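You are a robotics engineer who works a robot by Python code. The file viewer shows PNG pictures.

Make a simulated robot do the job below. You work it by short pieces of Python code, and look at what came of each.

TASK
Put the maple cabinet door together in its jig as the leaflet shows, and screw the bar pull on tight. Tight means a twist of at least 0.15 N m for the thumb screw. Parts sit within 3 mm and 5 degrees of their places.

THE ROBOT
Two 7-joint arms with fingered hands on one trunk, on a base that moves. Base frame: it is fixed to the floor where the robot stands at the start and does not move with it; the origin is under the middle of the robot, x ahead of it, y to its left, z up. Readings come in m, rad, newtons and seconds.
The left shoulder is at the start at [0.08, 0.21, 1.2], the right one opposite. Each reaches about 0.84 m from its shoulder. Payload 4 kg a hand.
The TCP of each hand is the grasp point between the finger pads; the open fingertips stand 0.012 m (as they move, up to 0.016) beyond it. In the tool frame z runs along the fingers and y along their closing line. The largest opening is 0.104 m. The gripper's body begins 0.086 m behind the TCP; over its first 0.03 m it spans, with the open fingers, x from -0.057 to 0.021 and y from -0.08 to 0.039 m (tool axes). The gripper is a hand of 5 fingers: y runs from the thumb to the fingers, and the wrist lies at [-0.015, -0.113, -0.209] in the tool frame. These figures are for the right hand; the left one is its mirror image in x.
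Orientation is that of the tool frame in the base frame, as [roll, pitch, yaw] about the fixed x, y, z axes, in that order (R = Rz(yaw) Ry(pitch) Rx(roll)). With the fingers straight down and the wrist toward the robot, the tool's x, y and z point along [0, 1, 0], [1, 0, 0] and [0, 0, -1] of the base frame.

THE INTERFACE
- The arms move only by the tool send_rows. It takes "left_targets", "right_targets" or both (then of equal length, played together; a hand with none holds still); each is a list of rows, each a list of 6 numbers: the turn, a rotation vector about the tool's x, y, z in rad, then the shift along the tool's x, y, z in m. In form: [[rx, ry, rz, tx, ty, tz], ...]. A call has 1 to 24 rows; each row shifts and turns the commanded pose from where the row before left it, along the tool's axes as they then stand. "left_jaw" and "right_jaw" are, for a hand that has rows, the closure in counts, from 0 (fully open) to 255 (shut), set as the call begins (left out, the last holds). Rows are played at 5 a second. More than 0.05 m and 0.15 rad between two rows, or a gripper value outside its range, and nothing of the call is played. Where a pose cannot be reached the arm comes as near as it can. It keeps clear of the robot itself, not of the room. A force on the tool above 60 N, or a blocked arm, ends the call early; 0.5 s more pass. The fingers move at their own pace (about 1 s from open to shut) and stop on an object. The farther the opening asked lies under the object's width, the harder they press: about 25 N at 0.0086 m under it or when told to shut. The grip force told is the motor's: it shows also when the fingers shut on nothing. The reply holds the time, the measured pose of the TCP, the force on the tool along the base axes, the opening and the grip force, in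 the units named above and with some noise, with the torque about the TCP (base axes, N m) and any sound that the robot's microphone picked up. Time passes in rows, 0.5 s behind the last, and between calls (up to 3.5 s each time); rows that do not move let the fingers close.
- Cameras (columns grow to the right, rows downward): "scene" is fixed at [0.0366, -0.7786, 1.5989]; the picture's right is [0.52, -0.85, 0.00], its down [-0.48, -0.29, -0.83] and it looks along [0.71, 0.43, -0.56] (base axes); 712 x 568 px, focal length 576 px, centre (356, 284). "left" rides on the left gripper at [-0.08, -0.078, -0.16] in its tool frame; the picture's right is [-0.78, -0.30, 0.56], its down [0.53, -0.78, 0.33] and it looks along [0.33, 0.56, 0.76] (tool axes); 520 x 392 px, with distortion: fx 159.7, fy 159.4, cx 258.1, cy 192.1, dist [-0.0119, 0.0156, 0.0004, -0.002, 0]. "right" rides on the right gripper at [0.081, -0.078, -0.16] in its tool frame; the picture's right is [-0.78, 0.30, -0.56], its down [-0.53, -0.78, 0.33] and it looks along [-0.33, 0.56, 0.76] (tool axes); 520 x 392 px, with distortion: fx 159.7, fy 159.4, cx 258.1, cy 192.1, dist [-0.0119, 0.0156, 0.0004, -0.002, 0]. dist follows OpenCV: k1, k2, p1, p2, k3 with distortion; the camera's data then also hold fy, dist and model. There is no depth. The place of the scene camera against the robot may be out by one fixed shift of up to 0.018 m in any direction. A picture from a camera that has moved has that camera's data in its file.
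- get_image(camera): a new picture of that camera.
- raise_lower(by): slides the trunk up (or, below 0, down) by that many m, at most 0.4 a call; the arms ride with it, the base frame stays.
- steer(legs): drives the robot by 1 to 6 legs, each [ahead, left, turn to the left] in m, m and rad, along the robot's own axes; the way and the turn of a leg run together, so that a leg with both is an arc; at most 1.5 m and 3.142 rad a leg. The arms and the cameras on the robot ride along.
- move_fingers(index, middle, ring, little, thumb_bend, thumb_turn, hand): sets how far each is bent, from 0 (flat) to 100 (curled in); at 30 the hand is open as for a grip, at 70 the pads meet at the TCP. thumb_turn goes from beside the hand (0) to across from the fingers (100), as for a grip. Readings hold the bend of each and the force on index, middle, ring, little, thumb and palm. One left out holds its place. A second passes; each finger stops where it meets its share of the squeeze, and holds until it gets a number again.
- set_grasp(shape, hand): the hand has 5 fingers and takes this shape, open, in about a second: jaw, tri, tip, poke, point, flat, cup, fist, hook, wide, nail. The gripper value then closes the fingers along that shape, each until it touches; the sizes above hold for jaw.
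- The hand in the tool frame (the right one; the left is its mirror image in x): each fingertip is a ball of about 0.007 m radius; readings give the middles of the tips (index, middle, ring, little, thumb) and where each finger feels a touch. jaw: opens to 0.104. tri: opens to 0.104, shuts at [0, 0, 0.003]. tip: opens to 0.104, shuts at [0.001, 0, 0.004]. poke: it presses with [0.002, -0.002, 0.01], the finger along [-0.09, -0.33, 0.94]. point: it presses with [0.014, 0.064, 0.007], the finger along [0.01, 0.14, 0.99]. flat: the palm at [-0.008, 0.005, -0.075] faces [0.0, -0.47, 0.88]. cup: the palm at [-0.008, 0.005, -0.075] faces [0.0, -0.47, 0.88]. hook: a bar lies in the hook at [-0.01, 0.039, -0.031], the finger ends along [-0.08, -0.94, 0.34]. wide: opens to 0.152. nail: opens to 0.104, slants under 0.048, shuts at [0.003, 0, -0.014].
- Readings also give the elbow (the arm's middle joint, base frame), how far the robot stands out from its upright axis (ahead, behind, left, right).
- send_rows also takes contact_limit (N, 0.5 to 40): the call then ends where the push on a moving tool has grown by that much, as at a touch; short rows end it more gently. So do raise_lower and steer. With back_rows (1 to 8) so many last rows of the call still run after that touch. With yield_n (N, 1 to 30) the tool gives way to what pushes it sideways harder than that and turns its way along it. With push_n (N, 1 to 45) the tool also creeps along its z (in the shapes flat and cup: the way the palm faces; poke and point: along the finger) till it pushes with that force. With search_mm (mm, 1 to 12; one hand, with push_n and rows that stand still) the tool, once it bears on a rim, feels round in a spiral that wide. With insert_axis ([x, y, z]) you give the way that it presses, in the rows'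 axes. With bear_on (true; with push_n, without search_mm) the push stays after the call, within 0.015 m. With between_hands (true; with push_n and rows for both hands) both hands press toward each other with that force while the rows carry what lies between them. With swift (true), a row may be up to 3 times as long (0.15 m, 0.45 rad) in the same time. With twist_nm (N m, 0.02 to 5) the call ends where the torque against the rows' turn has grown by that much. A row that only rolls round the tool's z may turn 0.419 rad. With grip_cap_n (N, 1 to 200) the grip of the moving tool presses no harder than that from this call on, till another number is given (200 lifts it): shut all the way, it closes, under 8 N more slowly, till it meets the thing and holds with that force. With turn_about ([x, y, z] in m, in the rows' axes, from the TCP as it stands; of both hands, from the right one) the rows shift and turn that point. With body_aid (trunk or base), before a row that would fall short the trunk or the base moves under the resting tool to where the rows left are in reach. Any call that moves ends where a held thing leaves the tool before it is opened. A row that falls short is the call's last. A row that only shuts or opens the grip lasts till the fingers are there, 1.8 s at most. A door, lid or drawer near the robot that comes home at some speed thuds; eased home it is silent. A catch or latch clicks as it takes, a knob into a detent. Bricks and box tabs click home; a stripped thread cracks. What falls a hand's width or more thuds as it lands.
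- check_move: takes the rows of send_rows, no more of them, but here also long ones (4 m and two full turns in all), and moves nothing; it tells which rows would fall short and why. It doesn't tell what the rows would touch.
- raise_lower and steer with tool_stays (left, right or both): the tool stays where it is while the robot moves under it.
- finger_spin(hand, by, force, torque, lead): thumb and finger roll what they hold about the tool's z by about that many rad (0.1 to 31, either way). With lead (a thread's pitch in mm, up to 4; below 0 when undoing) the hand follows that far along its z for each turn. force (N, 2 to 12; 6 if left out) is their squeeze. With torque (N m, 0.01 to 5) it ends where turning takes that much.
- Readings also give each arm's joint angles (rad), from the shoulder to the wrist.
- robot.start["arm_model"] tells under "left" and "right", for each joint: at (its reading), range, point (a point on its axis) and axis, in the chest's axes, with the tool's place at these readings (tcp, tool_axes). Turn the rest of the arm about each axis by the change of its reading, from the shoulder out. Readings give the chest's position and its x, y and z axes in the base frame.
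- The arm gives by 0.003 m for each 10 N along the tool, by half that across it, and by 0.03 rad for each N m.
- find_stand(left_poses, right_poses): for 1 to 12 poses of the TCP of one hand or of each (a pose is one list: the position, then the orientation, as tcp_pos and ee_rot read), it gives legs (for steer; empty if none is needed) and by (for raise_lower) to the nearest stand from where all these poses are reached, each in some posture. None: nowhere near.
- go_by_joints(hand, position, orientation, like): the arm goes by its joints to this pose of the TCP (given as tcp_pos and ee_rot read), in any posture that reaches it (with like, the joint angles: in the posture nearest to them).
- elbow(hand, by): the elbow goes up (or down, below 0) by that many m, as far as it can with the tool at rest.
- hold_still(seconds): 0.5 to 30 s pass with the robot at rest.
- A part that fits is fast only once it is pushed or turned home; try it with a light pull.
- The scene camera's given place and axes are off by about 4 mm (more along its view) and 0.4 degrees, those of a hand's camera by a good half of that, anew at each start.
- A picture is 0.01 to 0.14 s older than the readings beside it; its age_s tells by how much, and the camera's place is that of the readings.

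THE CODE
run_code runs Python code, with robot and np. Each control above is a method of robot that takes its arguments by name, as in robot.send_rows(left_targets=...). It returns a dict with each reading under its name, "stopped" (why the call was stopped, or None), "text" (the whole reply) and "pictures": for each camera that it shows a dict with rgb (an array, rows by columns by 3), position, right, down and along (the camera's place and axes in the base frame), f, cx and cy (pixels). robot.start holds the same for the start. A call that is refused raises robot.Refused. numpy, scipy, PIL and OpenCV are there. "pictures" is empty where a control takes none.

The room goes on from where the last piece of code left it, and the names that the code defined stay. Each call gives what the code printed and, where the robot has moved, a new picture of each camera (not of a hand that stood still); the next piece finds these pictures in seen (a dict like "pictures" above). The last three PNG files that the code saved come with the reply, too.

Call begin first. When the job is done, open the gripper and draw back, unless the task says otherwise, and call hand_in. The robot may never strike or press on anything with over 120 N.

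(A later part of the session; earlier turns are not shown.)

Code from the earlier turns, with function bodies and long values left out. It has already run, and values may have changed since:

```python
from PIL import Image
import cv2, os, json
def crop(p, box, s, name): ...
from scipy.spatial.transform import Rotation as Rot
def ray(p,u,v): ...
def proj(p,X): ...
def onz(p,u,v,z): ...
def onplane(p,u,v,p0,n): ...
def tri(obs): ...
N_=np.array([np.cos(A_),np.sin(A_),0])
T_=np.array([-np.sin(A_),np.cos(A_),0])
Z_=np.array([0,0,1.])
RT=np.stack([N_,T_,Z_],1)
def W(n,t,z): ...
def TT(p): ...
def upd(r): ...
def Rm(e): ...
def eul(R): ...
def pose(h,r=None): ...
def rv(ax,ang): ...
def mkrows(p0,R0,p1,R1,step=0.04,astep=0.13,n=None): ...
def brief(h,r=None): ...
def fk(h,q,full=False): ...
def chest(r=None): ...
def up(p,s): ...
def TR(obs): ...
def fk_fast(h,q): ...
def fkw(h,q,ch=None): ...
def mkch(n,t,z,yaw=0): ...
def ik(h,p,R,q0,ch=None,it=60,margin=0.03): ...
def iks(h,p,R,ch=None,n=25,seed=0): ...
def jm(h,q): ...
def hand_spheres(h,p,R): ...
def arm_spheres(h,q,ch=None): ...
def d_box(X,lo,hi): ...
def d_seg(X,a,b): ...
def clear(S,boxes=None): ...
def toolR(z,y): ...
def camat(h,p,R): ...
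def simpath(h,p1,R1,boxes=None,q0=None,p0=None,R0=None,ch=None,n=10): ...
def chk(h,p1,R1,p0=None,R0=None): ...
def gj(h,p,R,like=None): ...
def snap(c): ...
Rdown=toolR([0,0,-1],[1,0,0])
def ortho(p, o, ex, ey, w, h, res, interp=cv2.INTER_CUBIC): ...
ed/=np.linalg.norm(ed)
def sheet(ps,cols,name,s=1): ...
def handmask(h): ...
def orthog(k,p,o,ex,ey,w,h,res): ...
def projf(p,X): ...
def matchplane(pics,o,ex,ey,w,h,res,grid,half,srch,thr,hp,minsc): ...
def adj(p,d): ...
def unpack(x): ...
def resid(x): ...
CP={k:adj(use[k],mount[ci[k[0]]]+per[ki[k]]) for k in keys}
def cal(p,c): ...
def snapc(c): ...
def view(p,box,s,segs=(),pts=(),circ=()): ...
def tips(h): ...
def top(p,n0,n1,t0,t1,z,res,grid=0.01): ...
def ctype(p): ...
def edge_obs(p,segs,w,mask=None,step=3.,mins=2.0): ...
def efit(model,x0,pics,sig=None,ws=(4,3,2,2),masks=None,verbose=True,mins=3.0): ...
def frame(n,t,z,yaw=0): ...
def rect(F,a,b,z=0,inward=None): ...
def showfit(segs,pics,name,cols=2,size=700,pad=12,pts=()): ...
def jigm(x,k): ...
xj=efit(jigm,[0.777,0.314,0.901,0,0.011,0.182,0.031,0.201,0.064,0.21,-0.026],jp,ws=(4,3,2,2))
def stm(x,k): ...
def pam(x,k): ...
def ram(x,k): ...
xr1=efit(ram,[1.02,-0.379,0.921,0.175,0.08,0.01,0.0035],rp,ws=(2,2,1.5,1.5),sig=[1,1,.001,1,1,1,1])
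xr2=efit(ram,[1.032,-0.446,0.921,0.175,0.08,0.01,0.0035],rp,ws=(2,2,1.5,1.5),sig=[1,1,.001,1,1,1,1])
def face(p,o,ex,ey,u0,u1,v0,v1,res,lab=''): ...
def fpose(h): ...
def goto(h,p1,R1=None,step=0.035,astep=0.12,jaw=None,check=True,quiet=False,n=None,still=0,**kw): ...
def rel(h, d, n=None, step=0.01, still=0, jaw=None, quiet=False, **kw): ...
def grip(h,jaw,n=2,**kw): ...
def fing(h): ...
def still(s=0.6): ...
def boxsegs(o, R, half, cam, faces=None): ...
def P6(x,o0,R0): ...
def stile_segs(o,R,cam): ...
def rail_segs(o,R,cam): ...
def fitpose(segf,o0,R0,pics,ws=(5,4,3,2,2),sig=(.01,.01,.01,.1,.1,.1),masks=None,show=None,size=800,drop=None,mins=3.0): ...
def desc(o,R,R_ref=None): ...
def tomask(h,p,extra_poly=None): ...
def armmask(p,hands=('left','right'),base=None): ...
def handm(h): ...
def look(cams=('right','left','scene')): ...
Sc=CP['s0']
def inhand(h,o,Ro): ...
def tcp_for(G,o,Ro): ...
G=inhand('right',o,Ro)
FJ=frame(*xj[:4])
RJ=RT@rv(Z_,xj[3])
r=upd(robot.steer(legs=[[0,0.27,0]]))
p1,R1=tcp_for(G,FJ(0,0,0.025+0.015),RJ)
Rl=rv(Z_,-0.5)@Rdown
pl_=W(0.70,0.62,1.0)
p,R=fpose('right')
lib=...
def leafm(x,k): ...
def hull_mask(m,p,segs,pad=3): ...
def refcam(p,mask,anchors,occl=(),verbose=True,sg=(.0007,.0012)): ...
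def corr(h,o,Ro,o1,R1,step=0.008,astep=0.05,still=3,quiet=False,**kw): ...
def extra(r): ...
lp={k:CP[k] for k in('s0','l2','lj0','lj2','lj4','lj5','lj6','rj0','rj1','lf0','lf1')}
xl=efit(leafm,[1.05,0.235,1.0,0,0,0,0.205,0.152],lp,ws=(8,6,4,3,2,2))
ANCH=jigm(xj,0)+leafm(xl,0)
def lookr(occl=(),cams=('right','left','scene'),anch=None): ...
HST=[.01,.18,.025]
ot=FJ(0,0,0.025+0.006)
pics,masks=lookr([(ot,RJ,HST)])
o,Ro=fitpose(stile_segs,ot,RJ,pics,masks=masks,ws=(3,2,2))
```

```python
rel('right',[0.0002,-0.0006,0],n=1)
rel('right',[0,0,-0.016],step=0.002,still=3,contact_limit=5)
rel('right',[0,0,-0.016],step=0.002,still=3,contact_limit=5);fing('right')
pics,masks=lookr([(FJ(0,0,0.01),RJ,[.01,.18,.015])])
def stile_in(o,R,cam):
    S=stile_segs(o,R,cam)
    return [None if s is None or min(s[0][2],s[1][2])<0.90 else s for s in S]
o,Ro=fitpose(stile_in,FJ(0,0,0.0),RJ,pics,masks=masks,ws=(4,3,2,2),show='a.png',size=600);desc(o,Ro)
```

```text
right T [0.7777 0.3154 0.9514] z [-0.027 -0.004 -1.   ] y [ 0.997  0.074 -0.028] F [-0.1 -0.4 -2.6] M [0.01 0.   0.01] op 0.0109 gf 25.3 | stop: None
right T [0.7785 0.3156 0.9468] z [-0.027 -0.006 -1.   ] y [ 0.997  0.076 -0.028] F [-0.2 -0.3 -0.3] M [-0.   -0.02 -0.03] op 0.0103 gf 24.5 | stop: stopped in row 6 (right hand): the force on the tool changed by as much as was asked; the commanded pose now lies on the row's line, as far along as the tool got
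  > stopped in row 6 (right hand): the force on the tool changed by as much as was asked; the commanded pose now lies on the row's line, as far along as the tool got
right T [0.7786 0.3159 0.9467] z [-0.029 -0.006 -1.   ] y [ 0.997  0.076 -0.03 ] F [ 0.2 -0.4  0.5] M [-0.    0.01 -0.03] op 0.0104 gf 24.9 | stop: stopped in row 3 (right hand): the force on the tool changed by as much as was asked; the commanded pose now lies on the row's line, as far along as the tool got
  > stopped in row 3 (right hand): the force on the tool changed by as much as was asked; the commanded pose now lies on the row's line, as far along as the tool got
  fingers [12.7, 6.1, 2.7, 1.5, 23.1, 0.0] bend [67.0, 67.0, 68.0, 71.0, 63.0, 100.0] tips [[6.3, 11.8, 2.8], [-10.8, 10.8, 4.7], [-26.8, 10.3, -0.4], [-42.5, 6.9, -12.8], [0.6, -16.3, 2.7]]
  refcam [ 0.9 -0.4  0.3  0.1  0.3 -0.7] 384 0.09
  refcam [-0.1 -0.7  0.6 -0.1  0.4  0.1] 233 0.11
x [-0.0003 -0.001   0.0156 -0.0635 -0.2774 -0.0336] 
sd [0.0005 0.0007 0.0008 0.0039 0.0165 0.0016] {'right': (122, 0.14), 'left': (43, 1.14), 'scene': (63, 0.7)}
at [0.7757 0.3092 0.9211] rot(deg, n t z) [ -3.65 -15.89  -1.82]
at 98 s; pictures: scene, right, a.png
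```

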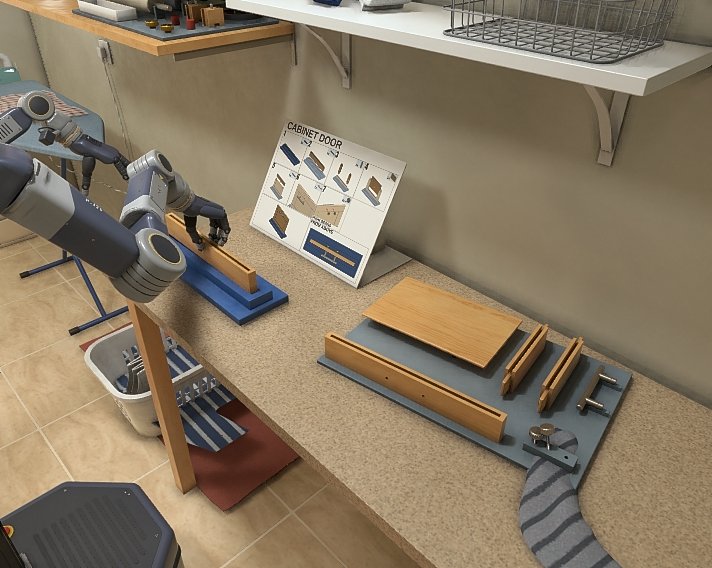

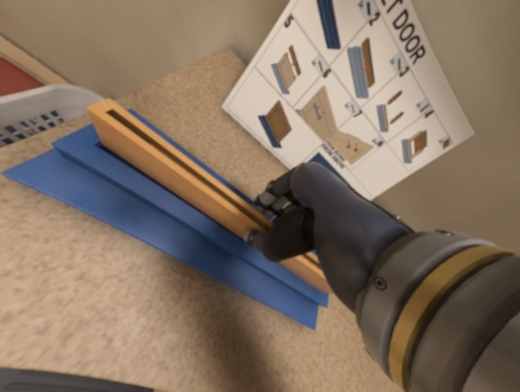

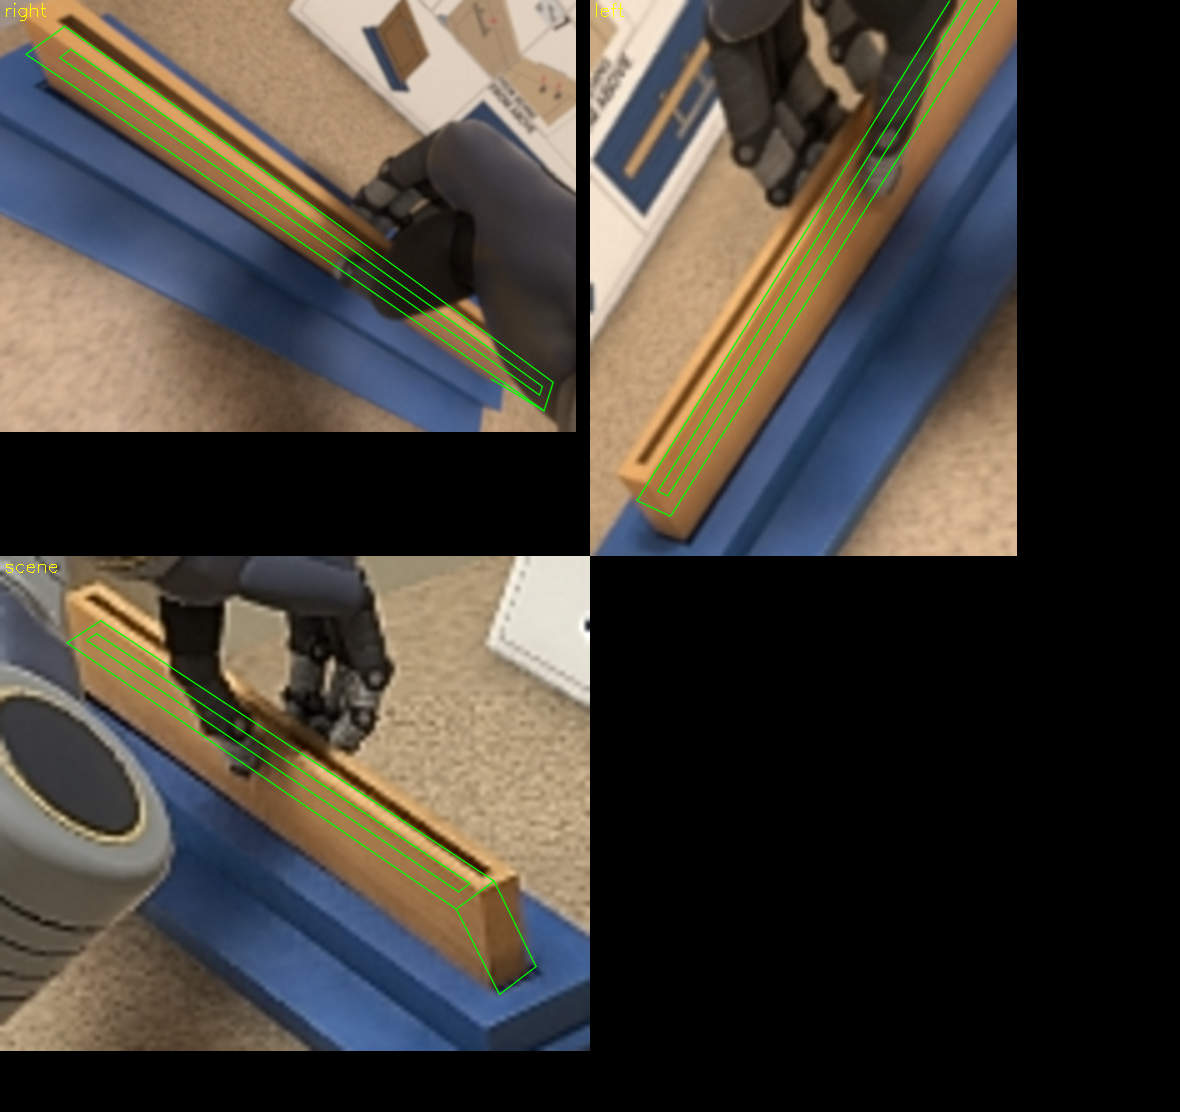

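```python
pics,masks=lookr([(FJ(0,0,0.026),RJ,HST)])
o,Ro=fitpose(stile_segs,FJ(0,0,0.026),RJ,pics,masks=masks,ws=(3,2,1.5,1.5));desc(o,Ro)
for s in(1,-1):print(TT(o+Ro@[0,s*.18,-.025]),TT(FJ(0,s*.18,0)))
def zoom(p,X,rad,s,segs=(),pts=(),circ=()):
    uv=projf(p,X)[0];return view(p,(uv[0]-rad,uv[1]-rad,uv[0]+rad,uv[1]+rad),s,segs,pts,circ)
sheet([zoom(pics['right'],FJ(0,.18,0),25,10),zoom(pics['left'],FJ(0,.18,0),25,10),zoom(pics['scene'],FJ(0,-.18,0),25,10),zoom(CP['lj6'],FJ(0,-.18,0),25,10),zoom(CP['lj0'],FJ(0,.18,0),25,10),zoom(CP['lf2'],FJ(0,.18,0),25,10)],3,'a.png')
```

```text
refcam [ 0.9 -0.4  0.3  0.1  0.2 -0.7] 381 0.09
  refcam [-0.2 -0.6  0.6 -0.1  0.4  0.1] 225 0.11
x [ 0.0005 -0.0004 -0.0001 -0.0004  0.006  -0.0185] 
sd [0.0002 0.0002 0.0003 0.0022 0.0027 0.0012] {'right': (259, 0.13), 'left': (149, 0.08), 'scene': (69, 0.09)}
at [0.7765 0.3098 0.9315] rot(deg, n t z) [-0.02  0.34 -0.95]
[0.7793 0.4898 0.9065] [0.7757 0.4902 0.9056]
[0.7733 0.1298 0.9066] [0.7763 0.1302 0.9056]
at 98 s; pictures: a.png
```

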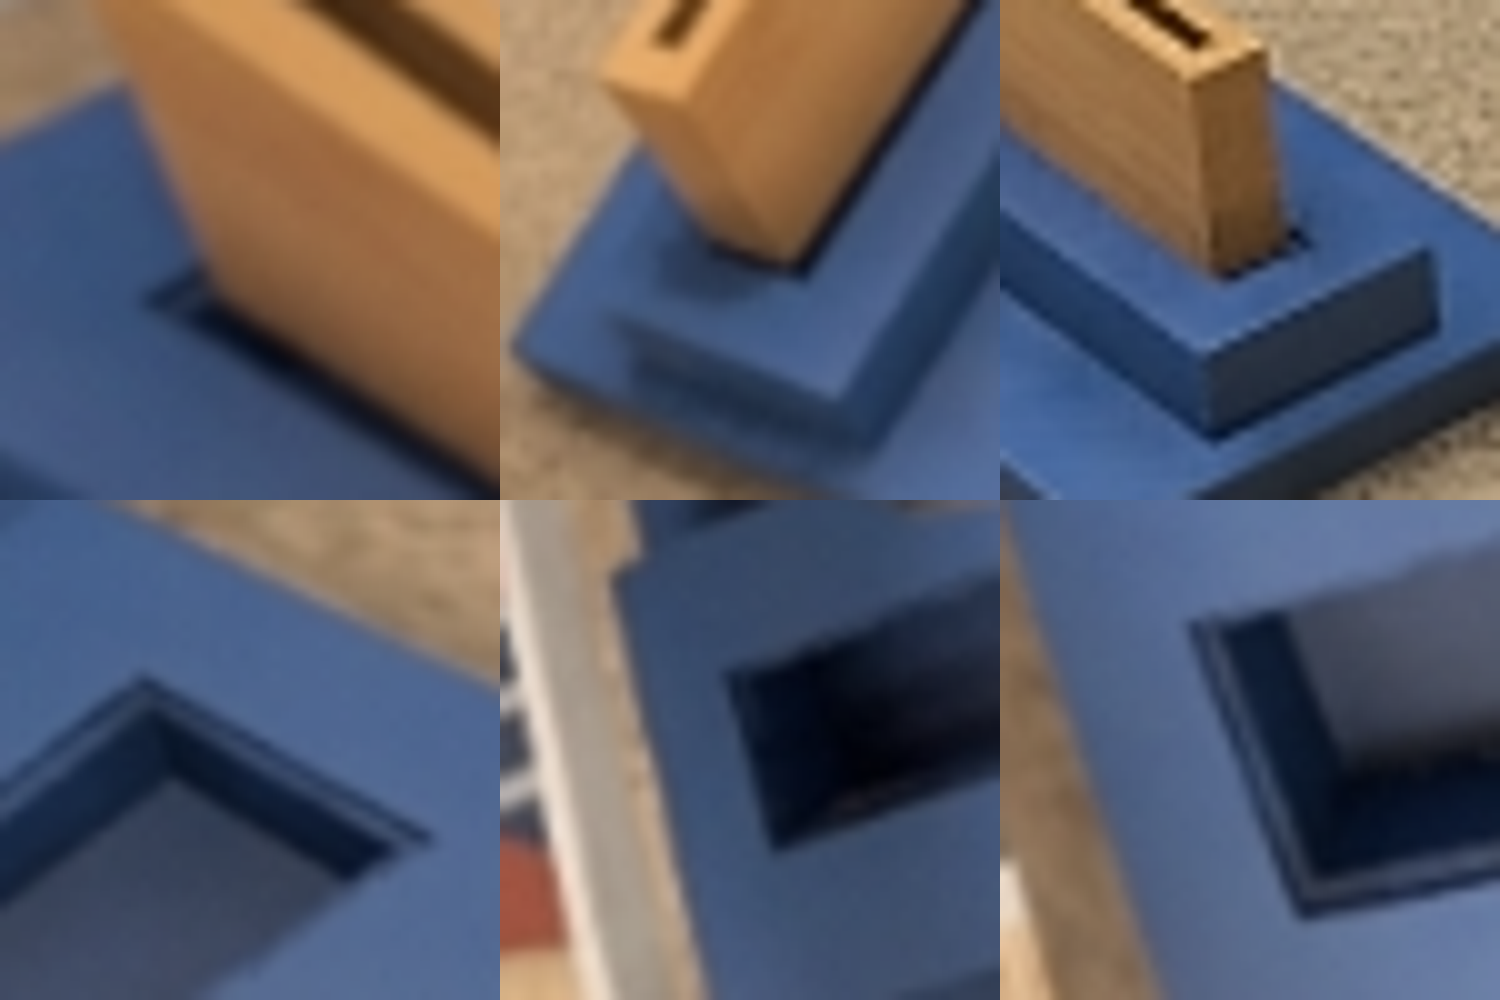

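```python
ot=FJ(0,0,0.025+0.003);corr('right',o,Ro,ot,RJ)
def meas_st(og,Rg_,segf=stile_segs,**kw):
    pics,masks=lookr([(og,Rg_,HST)])
    o,Ro=fitpose(segf,og,Rg_,pics,masks=masks,ws=(3,2,1.5,1.5),**kw);desc(o,Ro)
    print('ends off mm',[((TT(o+Ro@[0,s*.18,-.025])-TT(FJ(0,s*.18,0)))*1000).round(1) for s in(1,-1)]);return o,Ro
o,Ro=meas_st(ot,RJ);fing('right')
still(1.5)
o,Ro=meas_st(ot,RJ);fing('right')
```

```text
right T [0.7771 0.3156 0.9479] z [-0.023 -0.001 -1.   ] y [ 0.995  0.092 -0.023] F [-0.2  0.8 -2.5] M [ 0.02 -0.    0.01] op 0.0104 gf 25.4 | stop: None
  > right_mean force (n t z) [-0.47 -0.05 -1.78]
  refcam [-1.   0.9 -0.2 -0.8 -2.1 -0.6] 374 0.1
  refcam [-0.2 -0.6  0.5 -0.1  0.3  0.1] 222 0.11
x [-0.0002  0.0002 -0.0006  0.0056 -0.0125  0.0017] 
sd [0.0002 0.0002 0.0003 0.0021 0.0028 0.0012] {'right': (260, 0.16), 'left': (157, 0.07), 'scene': (71, 0.1)}
at [0.7757 0.3104 0.9329] rot(deg, n t z) [ 0.32 -0.71  0.2 ]
ends off mm [array([-0.2,  0.4,  3.4]), array([0.4, 0.4, 1.4])]
  fingers [12.5, 6.2, 3.0, 0.8, 22.5, 0.0] bend [67.0, 67.0, 68.0, 71.0, 63.0, 100.0] tips [[6.3, 11.8, 2.8], [-10.8, 10.8, 4.7], [-26.8, 10.3, -0.4], [-42.3, 7.0, -13.0], [0.6, -16.3, 2.7]]
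  refcam [-1.   0.9 -0.2 -0.8 -2.1 -0.6] 377 0.1
  refcam [-0.2 -0.6  0.5 -0.   0.3  0.1] 222 0.11
x [-0.0001  0.0003 -0.0007  0.0056 -0.0131  0.0017] 
sd [0.0002 0.0002 0.0003 0.0021 0.0027 0.0012] {'right': (258, 0.16), 'left': (157, 0.06), 'scene': (74, 0.11)}
at [0.7758 0.3105 0.9329] rot(deg, n t z) [ 0.32 -0.75  0.2 ]
ends off mm [array([-0.1,  0.4,  3.3]), array([0.5, 0.5, 1.3])]
  fingers [12.6, 6.2, 3.0, 0.7, 22.5, 0.1] bend [67.0, 67.0, 68.0, 71.0, 63.0, 100.0] tips [[6.3, 11.8, 2.8], [-10.8, 10.8, 4.7], [-26.8, 10.3, -0.4], [-42.3, 7.0, -13.0], [0.6, -16.3, 2.7]]
at 100 s; pictures: scene
```

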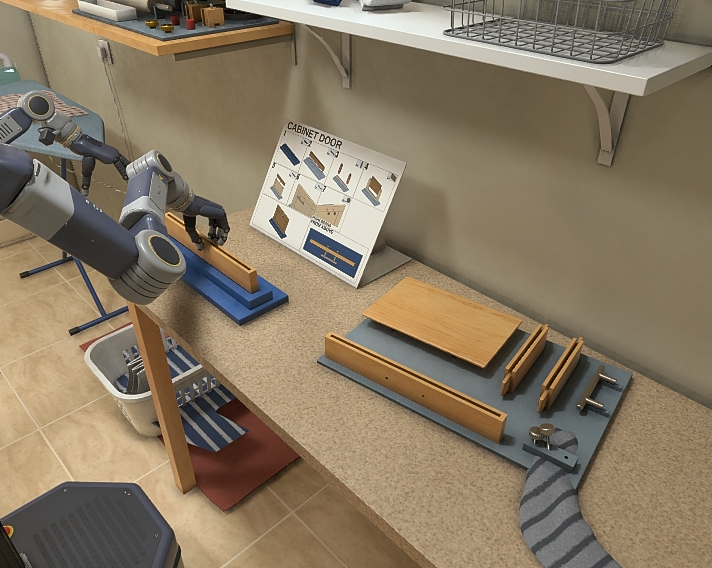

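```python
z0=fpose('right')[0][2]
rel('right',[0,0,-0.014],step=0.0015,still=3,contact_limit=6);fing('right')
dz=fpose('right')[0][2]-z0
def stile_in(o,R,cam):
    S=stile_segs(o,R,cam)
    return [None if (s is None or (i in(4,5,6,7,0,1,2,3) and (R.T@(s[0]-o))[2]<0)) else s for i,s in enumerate(S)]
o,Ro=meas_st(o+dz*Z_,Ro,stile_in)
```

```text
right T [0.7763 0.3158 0.9336] z [-0.016 -0.004 -1.   ] y [ 0.995  0.097 -0.017] F [ 2.2  0.8 -0.9] M [ 0.01 -0.06 -0.09] op 0.0109 gf 25.2 | stop: None
  > right_mean force (n t z) [ 1.15 -0.42 -1.96]
  fingers [14.1, 6.4, 2.9, 0.5, 21.9, 0.0] bend [67.0, 67.0, 68.0, 71.0, 63.0, 100.0] tips [[7.5, 12.4, 4.7], [-10.8, 10.3, 2.9], [-28.4, 8.5, 1.2], [-42.5, 6.7, -13.2], [0.6, -16.3, 2.7]]
  refcam [ 0.9 -0.2 -0.1  0.7  0.1 -0.5] 374 0.11
  refcam [-0.2 -0.6  0.5 -0.   0.2  0.1] 219 0.11
x [-0.0006 -0.      0.0011  0.0037 -0.0042 -0.0032] 
sd [0.0003 0.0003 0.0004 0.0024 0.0085 0.0015] {'right': (203, 0.1), 'left': (104, 0.04), 'scene': (58, 0.11)}
at [0.7752 0.3105 0.9189] rot(deg, n t z) [ 0.53 -0.99  0.02]
ends off mm [array([ -0.1,   0.5, -10. ]), array([ -0.6,   0.5, -13.4])]
at 104 s; pictures: scene, right
```

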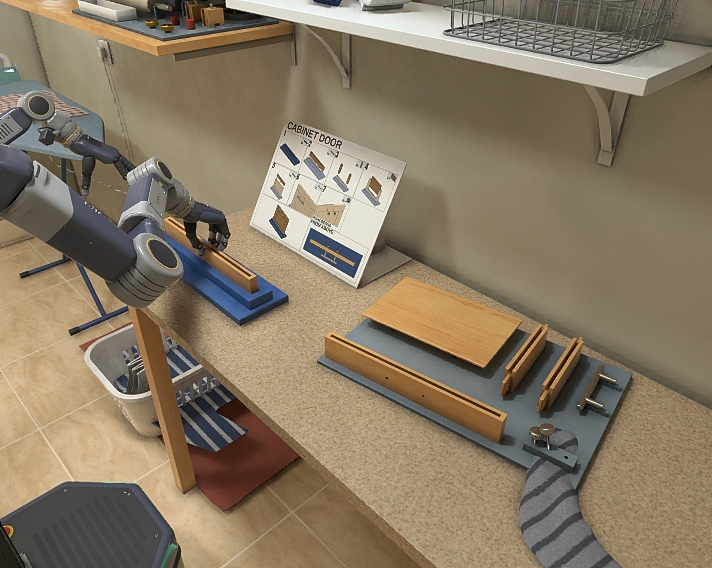

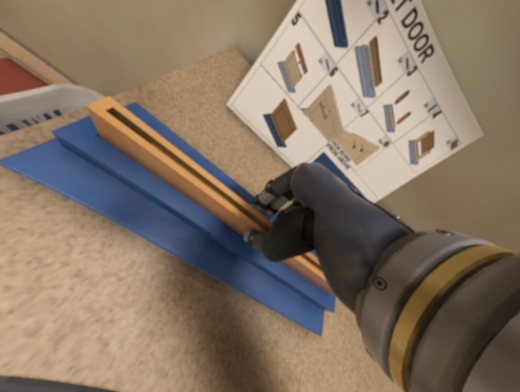

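```python
corr('right',o,Ro,o+RT@[0.0005,0,-0.003],rv(N_,-0.007)@rv(T_,0.01)@Ro,still=0)
rel('right',[0,0,-0.013],step=0.0015,still=3,contact_limit=9);fing('right')
o,Ro=meas_st(FJ(0,0,0),RJ,stile_in)
```

```text
right T [0.7778 0.3161 0.9301] z [-0.027 -0.005 -1.   ] y [ 0.995  0.099 -0.028] F [ 1.3 -0.5 -2.7] M [-0.03 -0.05 -0.03] op 0.0104 gf 24.8 | stop: None
right T [0.7769 0.3156 0.9226] z [-0.023 -0.006 -1.   ] y [ 0.995  0.101 -0.024] F [ 2.7 -0.8  5.7] M [-0.06 -0.02  0.  ] op 0.0105 gf 25.5 | stop: None
  > right_mean force (n t z) [ 2.9  -0.24  4.63]
  fingers [13.9, 6.1, 4.6, 1.2, 22.7, 0.0] bend [67.0, 67.0, 69.0, 71.0, 63.0, 100.0] tips [[7.5, 12.4, 4.7], [-11.6, 10.8, 2.3], [-27.6, 8.2, 0.0], [-42.0, 7.5, -14.4], [0.6, -16.3, 2.7]]
  refcam [ 0.8  0.1  0.8 -0.9 -0.2  1.3] 394 0.12
  refcam [-0.1 -0.5  0.4 -0.   0.2  0.2] 178 0.11
x [ 0.      0.0001  0.0021 -0.003  -0.0066 -0.0015] 
sd [0.0004 0.0003 0.0004 0.0024 0.0091 0.0016] {'right': (200, 0.1), 'left': (102, 0.04), 'scene': (57, 0.05)}
at [0.776  0.3103 0.9077] rot(deg, n t z) [-0.17 -0.38  0.02]
ends off mm [array([  0.5,   0. , -23.4]), array([ -0.1,   0. , -22.3])]
at 107 s; pictures: scene, right
```

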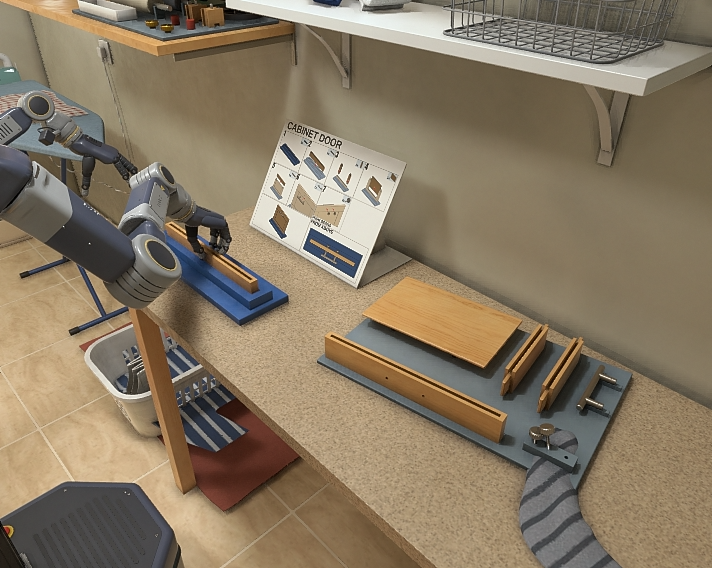

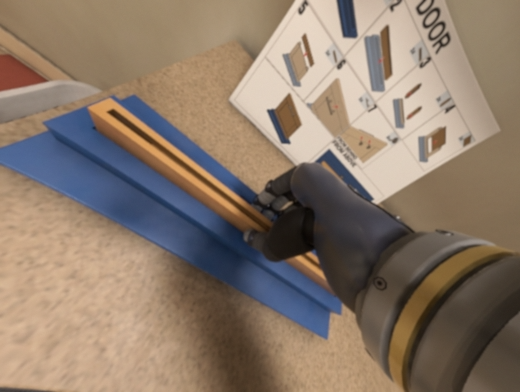

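```python
rel('right',[0,0,0.0015],n=1)
grip('right',160,n=3)
rel('right',[0,0,0.05],step=0.012,still=2)
o,Ro=meas_st(FJ(0,0,0.001),RJ,stile_in,show='a.png',size=700)
```

```text
right T [0.7768 0.3158 0.9227] z [-0.025 -0.007 -1.   ] y [ 0.995  0.1   -0.026] F [2.7 0.3 2.1] M [ 0.01 -0.02  0.05] op 0.0106 gf 24.7 | stop: None
right T [0.7772 0.3159 0.923 ] z [-0.029 -0.006 -1.   ] y [ 0.995  0.097 -0.03 ] F [ 0.4 -1.2 -0.2] M [0.01 0.02 0.02] op 0.0384 gf 0.0 | stop: None
  fingers [0.0, 0.0, 0.0, 0.0, 0.0, 0.0] bend [55.0, 55.0, 55.0, 55.0, 56.0, 100.0] tips [[6.2, 27.7, 4.4], [-10.9, 25.5, 4.2], [-27.0, 27.5, -0.3], [-42.0, 29.1, -12.1], [-1.0, -27.4, 3.5]]
right T [0.7757 0.316  0.97  ] z [-0.029 -0.006 -1.   ] y [ 0.995  0.097 -0.03 ] F [ 0.4  0.  -0.7] M [0.02 0.01 0.02] op 0.0384 gf 0.1 | stop: None
  refcam [ 0.4  0.1  0.5 -0.8  0.1  1.5] 372 0.11
  refcam [-0.1 -0.5  0.5 -0.   0.2  0.2] 171 0.11
x [ 0.0005  0.0001  0.001  -0.0014  0.0128 -0.0003] 
sd [0.0003 0.0003 0.0003 0.0022 0.0115 0.0012] {'right': (210, 0.07), 'left': (157, 0.05), 'scene': (83, 0.07)}
at [0.7765 0.3103 0.9076] rot(deg, n t z) [-0.08  0.73  0.09]
ends off mm [array([  0.3,   0.1, -23.2]), array([  0.2,   0.1, -22.7])]
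at 111 s; pictures: scene, right, a.png
```

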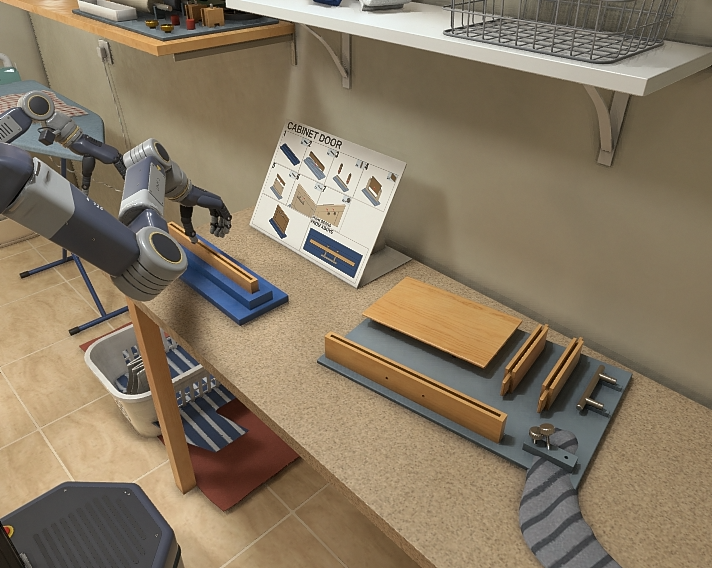

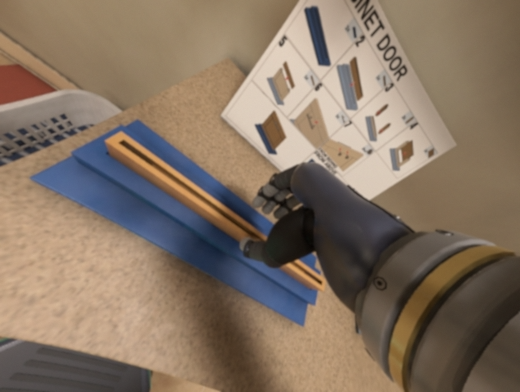

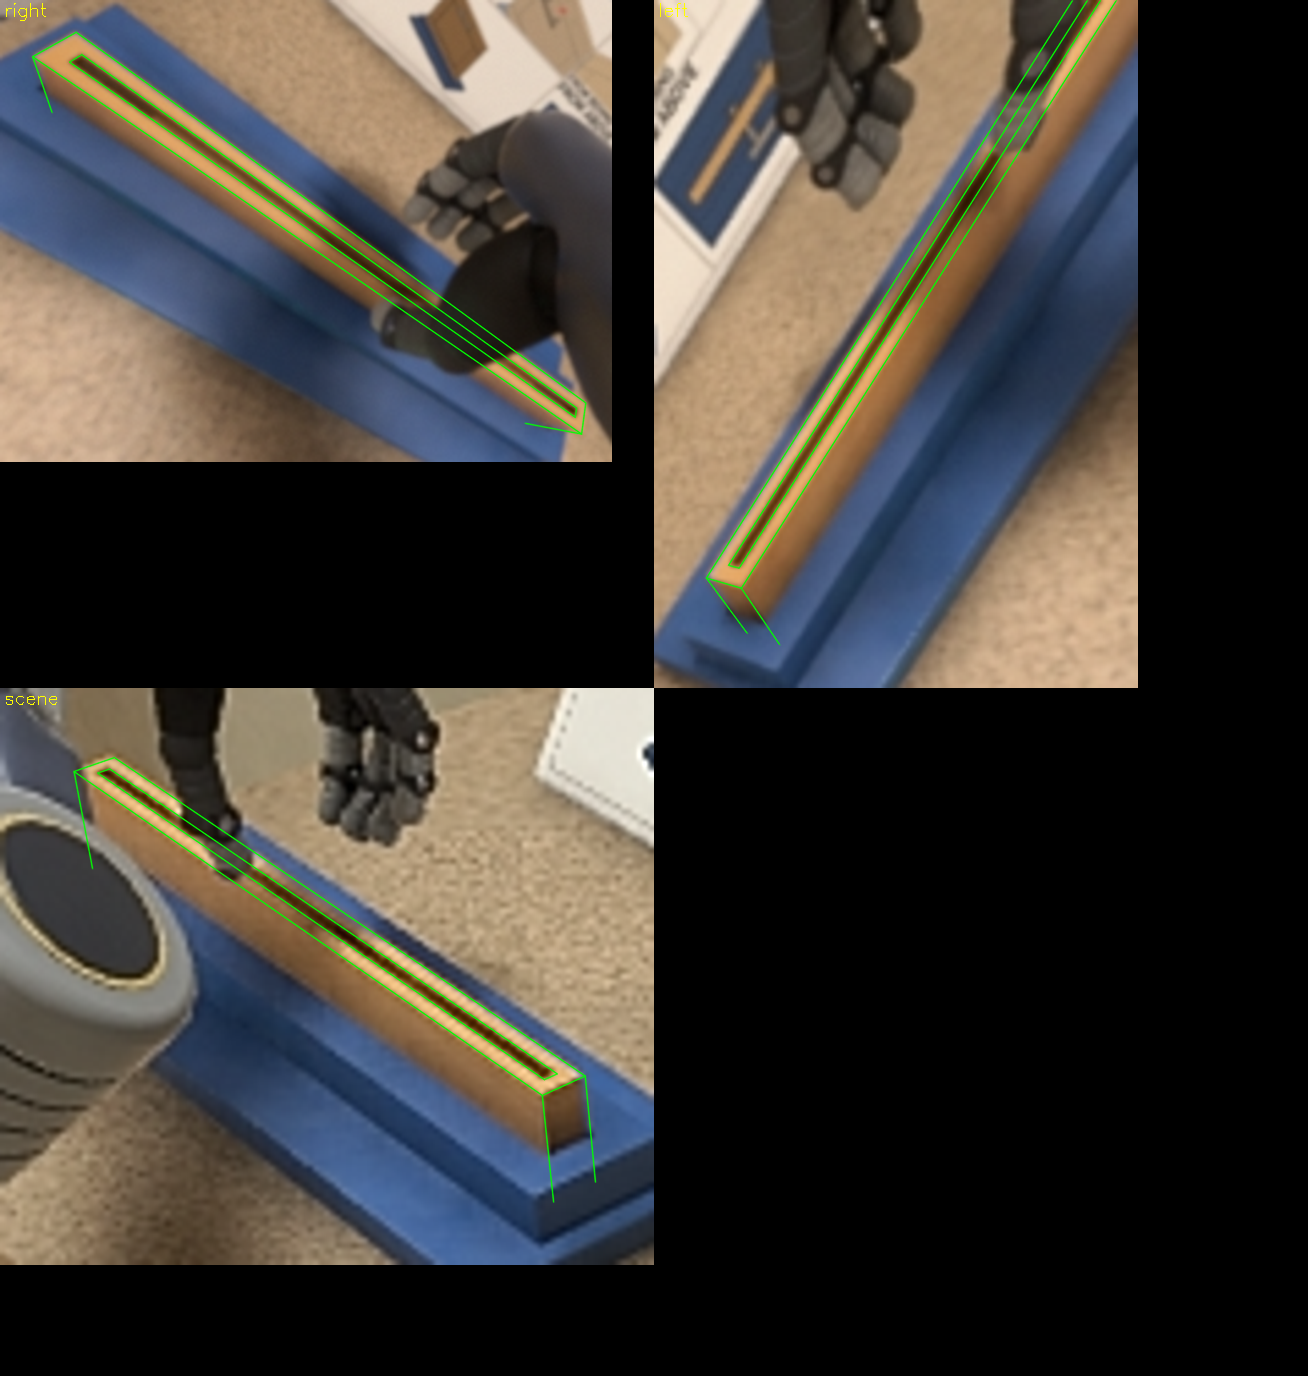

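```python
OB=W(0.7764,0.3103,0.9075)
goto('right',W(0.70,0.10,1.08),Rdown,jaw=150)
Rl=rv(Z_,-1.5)@Rdown;pl_=W(0.55,0.72,1.05)
print(simpath('left',pl_,Rl))
goto('left',pl_,Rl,still=2)
c=snapc('left');cb,Rb=chest()
segs=[(cb+Rb@[x,0,-1.3],cb+Rb@[x,0,0]) for x in(0,0.1,0.2,0.3)]+[(cb+Rb@[0,0,z-cb[2]],cb+Rb@[0.3,0,z-cb[2]]) for z in(0.25,0.85,1.1)]
Image.fromarray(view(c,(0,0,520,392),2.5,segs)).save('a.png')
```

```text
right T [0.702  0.099  1.0809] z [ 0.001 -0.004 -1.   ] y [1.    0.004 0.001] F [-0.2 -0.4  0.6] M [ 0.   -0.01  0.02] op 0.0418 gf 0.0 | stop: None
{'q': array([ 1.6946,  0.867 , -1.1669,  1.6079,  1.5209, -2.0071, -1.5981]), 'clear': (0.168, 'woodshelf'), 'err': np.float64(0.0001), 'jm': 0.0}
left T [0.5514 0.7196 1.0491] z [-0.     0.003 -1.   ] y [ 0.07  -0.998 -0.003] F [-0.3 -0.1 -0.8] M [-0.02  0.03  0.  ] op 0.1036 gf 0.1 | stop: None
  > right_mean force (n t z) [-0.03  0.52  0.31]
at 116 s; pictures: scene, right, left, a.png
```

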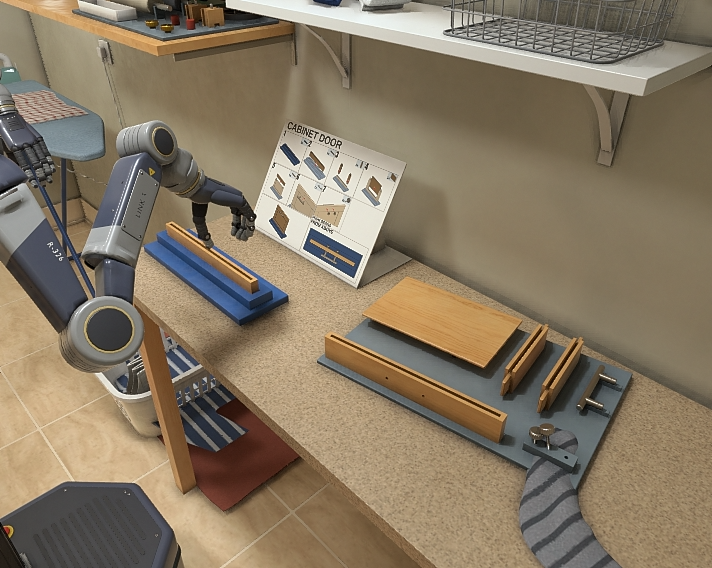

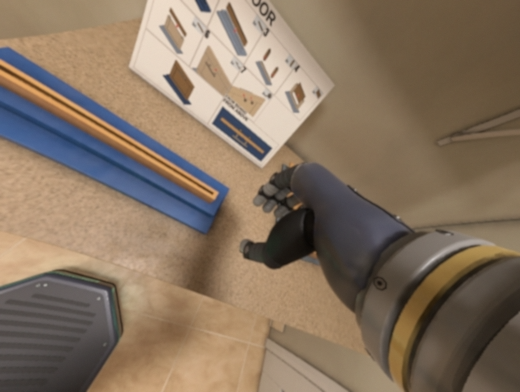

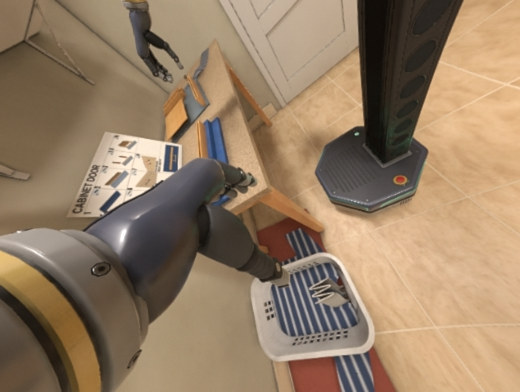

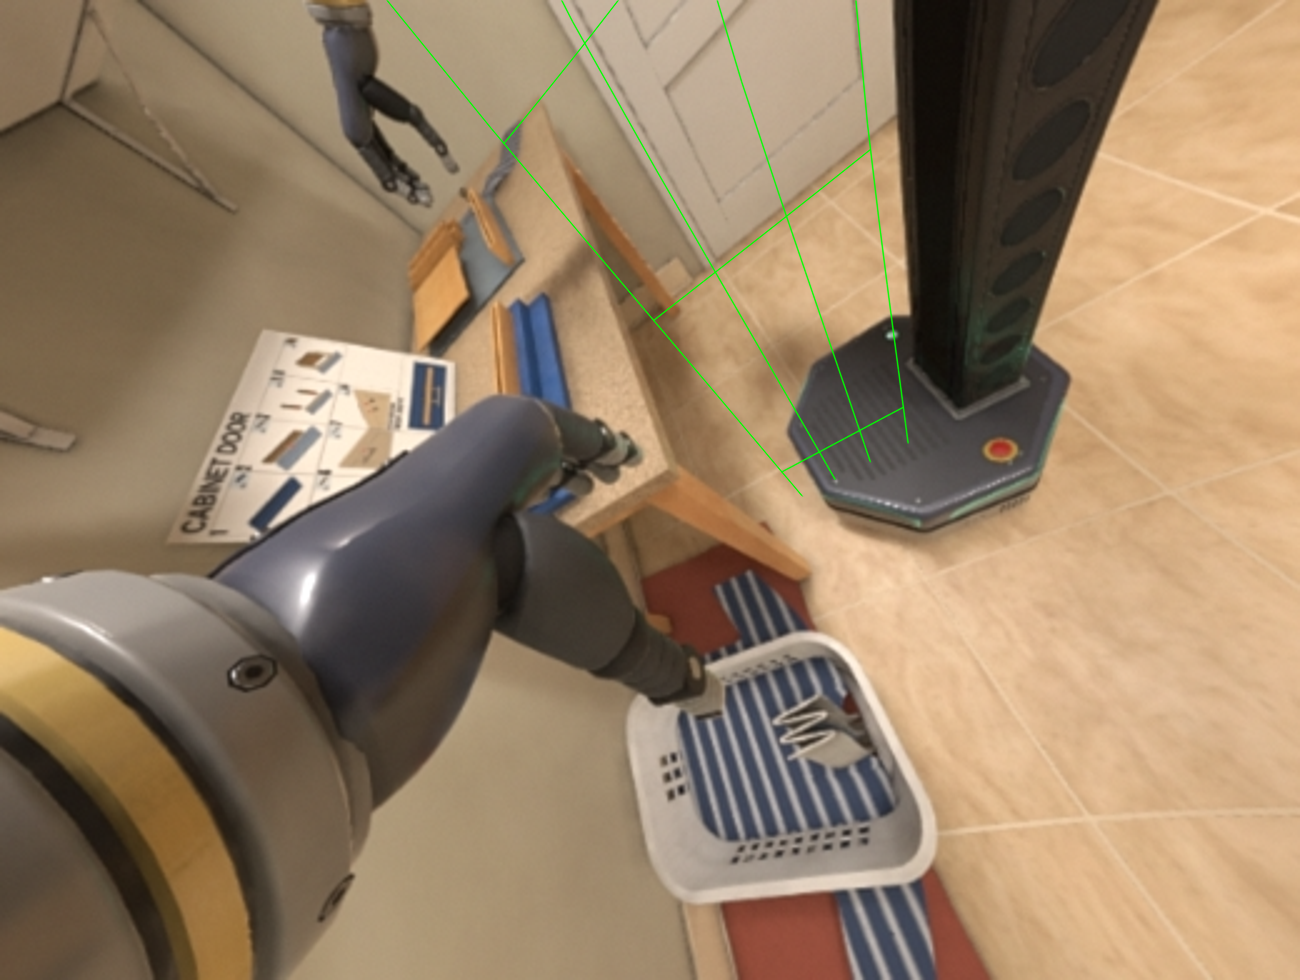

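```python
goto('left',W(0.60,0.55,1.10),Rdown)
def railR_tray(x): 
    Rt=RT@rv(Z_,x[3]);return np.stack([-Rt[:,1],Rt[:,0],Z_],1)
OR1,RR1=frame(*xr1[:4])(0,0,-0.025),railR_tray(xr1);OR2,RR2=frame(*xr2[:4])(0,0,-0.025),railR_tray(xr2)
OR1[2]=OR2[2]=0.899
def railR_fin(side):
    z=-side*RJ[:,1];y=-Z_;return np.stack([np.cross(y,z),y,z],1)
def railO_fin(side): return OB+RJ@[0,side*0.155,0.025+0.08]
def grasp_rail(al,sy,off=0.0,dep=0.013):
    z=np.array([0,np.sin(al),-np.cos(al)]);y=np.array([sy,0,0.]);return np.array([0,off,0.025-dep]),np.stack([np.cross(y,z),y,z],1)
def best(h,p,R,ch,boxes=None,n=14):
    out=[]
    for q in iks(h,p,R,ch,n):
        c=clear(arm_spheres(h,q,ch),boxes);el=fkw(h,q,ch)[2][3];ey=((el-ch[0])@ch[1])
        if (ey[1]*(1 if h=='left' else -1))<0.12 and ey[0]<0.25: continue
        out.append((min(jm(h,q),0.4)+min(c[0],0.06)*5,q,c))
    if not out:return None
    s,q,c=max(out,key=lambda a:a[0]);return q,round(jm(h,q),2),c,TT(fkw(h,q,ch)[2][3]).round(2)
PARTS={'stile1':([0.78,-0.46,0.86],[0.85,-0.09,0.924]),'screws':([0.84,-0.55,0.86],[0.90,-0.47,0.93])}
for h in('right','left'):
  for side in(1,-1):
    Rf=railR_fin(side);sy=np.sign(Rf[:,0]@N_)
    for al in(0.2,0.5,0.8):
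        g,Rg_=grasp_rail(al,sy)
        print(h,'side',side,'al',al,'pick y',TT(RR1@Rg_[:,1]).round(1))
        print('   pick',best(h,OR1+RR1@g,RR1@Rg_,mkch(0.45,-0.15 if h=='right' else -0.42,1.35),PARTS))
        for bt in(0.15,0.35,0.5):print('   place',bt,best(h,railO_fin(side)+Rf@g,Rf@Rg_,mkch(0.28,bt,1.35)))
```

```text
left T [0.5996 0.5483 1.1018] z [ 0.001 -0.006 -1.   ] y [ 1.    -0.003  0.001] F [ 0.3 -0.2 -0.4] M [-0.04 -0.    0.  ] op 0.1036 gf 0.1 | stop: None
right side 1 al 0.2 pick y [-0.2  1.   0. ]
   pick (array([ 0.5757,  0.9443, -1.002 ,  0.6431,  1.4604, -1.3759, -1.9842]), 0.61, (0.099, 'table'), array([ 0.72, -0.5 ,  1.17]))
   place 0.15 (array([-0.3708,  0.6317, -0.9087,  0.8469, -1.8234, -0.153 , -2.4801]), 0.52, (0.107, 'table'), array([ 0.52, -0.01,  1.1 ]))
   place 0.35 (array([ 0.6497,  0.7273, -1.8367,  1.3277, -2.2075, -0.2009, -1.8599]), 0.65, (0.107, 'table'), array([0.51, 0.  , 1.13]))
   place 0.5 (array([ 1.1317,  0.8146, -1.9733,  1.3732, -0.1209,  0.4246,  2.2979]), 0.59, (0.107, 'table'), array([0.44, 0.08, 1.15]))
right side 1 al 0.5 pick y [-0.2  1.   0. ]
   pick (array([ 0.7722,  0.7359, -0.9525,  0.9418,  1.3737, -1.2386, -2.1452]), 0.77, (0.061, 'screws'), array([ 0.65, -0.5 ,  1.12]))
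   place 0.15 (array([-0.2523,  0.839 , -1.3039,  0.9942, -0.1917, -0.392 ,  2.3763]), 0.63, (0.132, 'table'), array([ 0.58, -0.02,  1.15]))
   place 0.35 (array([ 0.168 ,  0.2039, -0.648 ,  1.4944, -2.3687,  0.6083, -2.5961]), 0.41, (0.132, 'table'), array([0.4 , 0.12, 1.05]))
   place 0.5 (array([ 1.1769,  0.7797, -1.8388,  1.5686,  1.6451, -0.3356,  0.2923]), 0.69, (0.132, 'table'), array([0.42, 0.09, 1.14]))
right side 1 al 0.8 pick y [-0.2  1.   0. ]
   pick (array([ 0.9572,  0.5836, -1.0241,  1.0672,  1.4783, -1.0806, -2.4588]), 0.54, (0.012, 'screws'), array([ 0.6, -0.5,  1.1]))
   place 0.15 (array([-0.3542,  0.9245, -1.2008,  0.9977,  0.1801, -0.7052,  1.8656]), 0.96, (0.149, 'woodshelf'), array([0.58, 0.01, 1.16]))
   place 0.35 (array([ 0.486 ,  0.8724, -1.6611,  1.5737,  0.3257, -0.6546,  1.7021]), 0.9, (0.149, 'woodshelf'), array([0.55, 0.02, 1.16]))
   place 0.5 (array([ 1.0303,  0.9657, -1.8536,  1.7074, -2.3386,  0.4637, -1.9743]), 0.52, (0.149, 'woodshelf'), array([0.47, 0.07, 1.19]))
right side -1 al 0.2 pick y [ 0.2 -1.   0. ]
   pick (array([-0.7508,  1.2737,  2.0638,  1.1137, -2.2647, -0.5987,  1.5661]), 0.5, (0.089, 'screws'), array([ 0.73, -0.15,  1.27]))
   place 0.15 (array([-0.8785,  1.0379, -1.0217,  0.1502, -0.3038, -1.8187,  0.6404]), 0.12, (0.073, 'table'), array([0.53, 0.13, 1.19]))
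   place 0.35 (array([ 0.0795,  0.5634, -1.2232,  1.1968, -0.8197, -1.8859,  0.3246]), 0.12, (0.073, 'table'), array([0.51, 0.11, 1.09]))
   place 0.5 (array([ 0.834 ,  0.3575, -1.4301,  1.4506, -1.0594, -1.4677,  0.169 ]), 0.54, (0.073, 'table'), array([0.41, 0.2 , 1.07]))
right side -1 al 0.5 pick y [ 0.2 -1.   0. ]
   pick (array([-0.8396,  1.2572,  2.1937,  1.2996, -2.2489, -0.1919,  1.742 ]), 0.37, (0.069, 'screws'), array([ 0.71, -0.13,  1.27]))
   place 0.15 (array([-0.6432,  1.3717, -2.3025,  0.6869,  1.1211, -1.7446,  1.0911]), 0.26, (0.131, 'table'), array([0.6 , 0.11, 1.3 ]))
   place 0.35 (array([ 0.0133,  1.4593, -2.3171,  1.4202,  0.7949, -1.7644,  1.3094]), 0.24, (0.131, 'table'), array([0.66, 0.12, 1.33]))
   place 0.5 (array([ 0.8726,  0.3102, -1.2781,  1.6304, -0.8312, -1.3774,  0.0736]), 0.63, (0.131, 'table'), array([0.4 , 0.21, 1.06]))
right side -1 al 0.8 pick y [ 0.2 -1.   0. ]
   pick (array([ 0.8364,  0.4267, -1.4834,  1.3499, -0.5637, -1.1738,  2.5454]), 0.46, (0.05, 'stile1'), array([ 0.6 , -0.46,  1.08]))
   place 0.15 (array([-0.4164,  1.4746, -2.1545,  1.022 ,  1.0511, -1.6521,  1.3206]), 0.35, (0.182, 'table'), array([0.64, 0.05, 1.33]))
   place 0.35 (array([ 0.196 ,  1.566 , -2.2558,  1.608 ,  0.7933, -1.5652,  1.4319]), 0.31, (0.182, 'table'), array([0.65, 0.07, 1.36]))
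   place 0.5 (array([ 0.7268,  1.544 , -2.2577,  1.7525, -2.6812,  1.3862, -1.8944]), 0.18, (0.182, 'table'), array([0.57, 0.08, 1.36]))
left side 1 al 0.2 pick y [-0.2  1.   0. ]
   pick (array([-0.4723,  1.193 , -1.9624,  0.1958, -1.8055,  1.5464, -0.5278]), 0.16, (0.082, 'wall'), array([ 0.79, -0.32,  1.25]))
   place 0.15 (array([ 0.6609,  0.394 , -1.3871,  1.4158, -1.0221, -1.587 ,  0.1954]), 0.42, (0.073, 'table'), array([0.43, 0.45, 1.07]))
   place 0.35 (array([-0.4385,  1.3256, -2.4258,  0.9258,  0.9848, -1.8737,  1.0898]), 0.13, (0.073, 'table'), array([0.63, 0.45, 1.29]))
   place 0.5 None
left side 1 al 0.5 pick y [-0.2  1.   0. ]
   pick (array([-0.377 ,  1.1957, -2.0398,  0.5379, -2.019 ,  1.5177, -0.0742]), 0.49, (0.064, 'screws'), array([ 0.8 , -0.29,  1.25]))
   place 0.15 (array([ 0.7309,  0.3561, -1.2765,  1.6049, -0.82  , -1.5012,  0.1405]), 0.51, (0.131, 'table'), array([0.42, 0.44, 1.07]))
   place 0.35 (array([-0.2337,  1.4172, -2.2495,  1.1902,  0.8989, -1.8084,  1.2503]), 0.2, (0.094, 'woodshelf'), array([0.65, 0.51, 1.32]))
   place 0.5 (array([-0.785 ,  1.3112, -2.3055,  0.435 ,  1.159 , -1.724 ,  0.9808]), 0.26, (0.131, 'table'), array([0.58, 0.52, 1.29]))
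left side 1 al 0.8 pick y [-0.2  1.   0. ]
   pick (array([-0.4601,  0.7762, -0.8291,  0.5955,  2.8091,  1.6409, -0.0776]), 0.05, (0.029, 'screws'), array([ 0.71, -0.28,  1.13]))
   place 0.15 (array([ 0.6026,  1.5559, -2.2649,  1.7426, -2.6042,  1.4484, -1.8349]), 0.26, (0.138, 'woodshelf'), array([0.6 , 0.55, 1.36]))
   place 0.35 (array([-0.0684,  1.5433, -2.2201,  1.4189,  0.9388, -1.6216,  1.4311]), 0.35, (0.087, 'woodshelf'), array([0.66, 0.56, 1.35]))
   place 0.5 (array([-0.5312,  1.444 , -2.1392,  0.8569,  1.0755, -1.6525,  1.2625]), 0.35, (0.121, 'woodshelf'), array([0.62, 0.58, 1.32]))
left side -1 al 0.2 pick y [ 0.2 -1.   0. ]
   pick (array([ 0.3911,  1.1956, -1.8774,  0.9934,  1.9214, -0.5623, -1.1328]), 0.69, (0.099, 'table'), array([ 0.78, -0.08,  1.25]))
   place 0.15 (array([ 1.0644,  0.7634, -1.9385,  1.3881, -0.1262,  0.3394,  2.273 ]), 0.63, (0.107, 'table'), array([0.44, 0.56, 1.14]))
   place 0.35 (array([ 0.2686,  0.5328, -1.3742,  1.1917, -2.2139, -0.0716, -2.0774]), 0.65, (0.107, 'table'), array([0.5 , 0.62, 1.09]))
   place 0.5 (array([-0.4603,  1.0976, -2.0429,  0.6926,  2.2504,  0.5833,  0.9392]), 0.52, (0.107, 'table'), array([0.61, 0.61, 1.22]))
left side -1 al 0.5 pick y [ 0.2 -1.   0. ]
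   pick (array([ 0.0056,  0.4065, -0.292 ,  1.2279,  0.594 , -0.9682, -1.4423]), 1.04, (0.067, 'stile1'), array([ 0.63, -0.2 ,  1.07]))
   place 0.15 (array([ 0.9651,  1.0019, -2.0132,  1.5757, -2.204 ,  0.0297, -1.8722]), 0.55, (0.132, 'table'), array([0.49, 0.58, 1.2 ]))
   place 0.35 (array([ 0.2623,  0.8145, -1.6332,  1.3438, -0.1294, -0.366 ,  2.3133]), 0.69, (0.132, 'table'), array([0.56, 0.64, 1.15]))
   place 0.5 (array([-0.4063,  0.8794, -1.2251,  0.8459, -0.2229, -0.3763,  2.4264]), 0.58, (0.132, 'table'), array([0.57, 0.64, 1.15]))
left side -1 al 0.8 pick y [ 0.2 -1.   0. ]
   pick (array([ 0.1124,  0.2412, -0.4554,  1.3286,  0.544 , -0.6379, -1.58  ]), 1.24, (0.018, 'stile1'), array([ 0.58, -0.19,  1.05]))
   place 0.15 (array([ 0.9636,  0.7729, -1.7048,  1.6999, -2.447 ,  0.6144, -2.0407]), 0.42, (0.156, 'table'), array([0.46, 0.55, 1.14]))
   place 0.35 (array([ 0.1323,  0.8386, -1.452 ,  1.3898,  0.2295, -0.7315,  1.7799]), 1.11, (0.156, 'table'), array([0.57, 0.61, 1.15]))
   place 0.5 (array([-0.4983,  0.9735, -1.1383,  0.8329,  0.1783, -0.6705,  1.8831]), 0.8, (0.156, 'table'), array([0.58, 0.61, 1.17]))
at 119 s; pictures: scene, left
```

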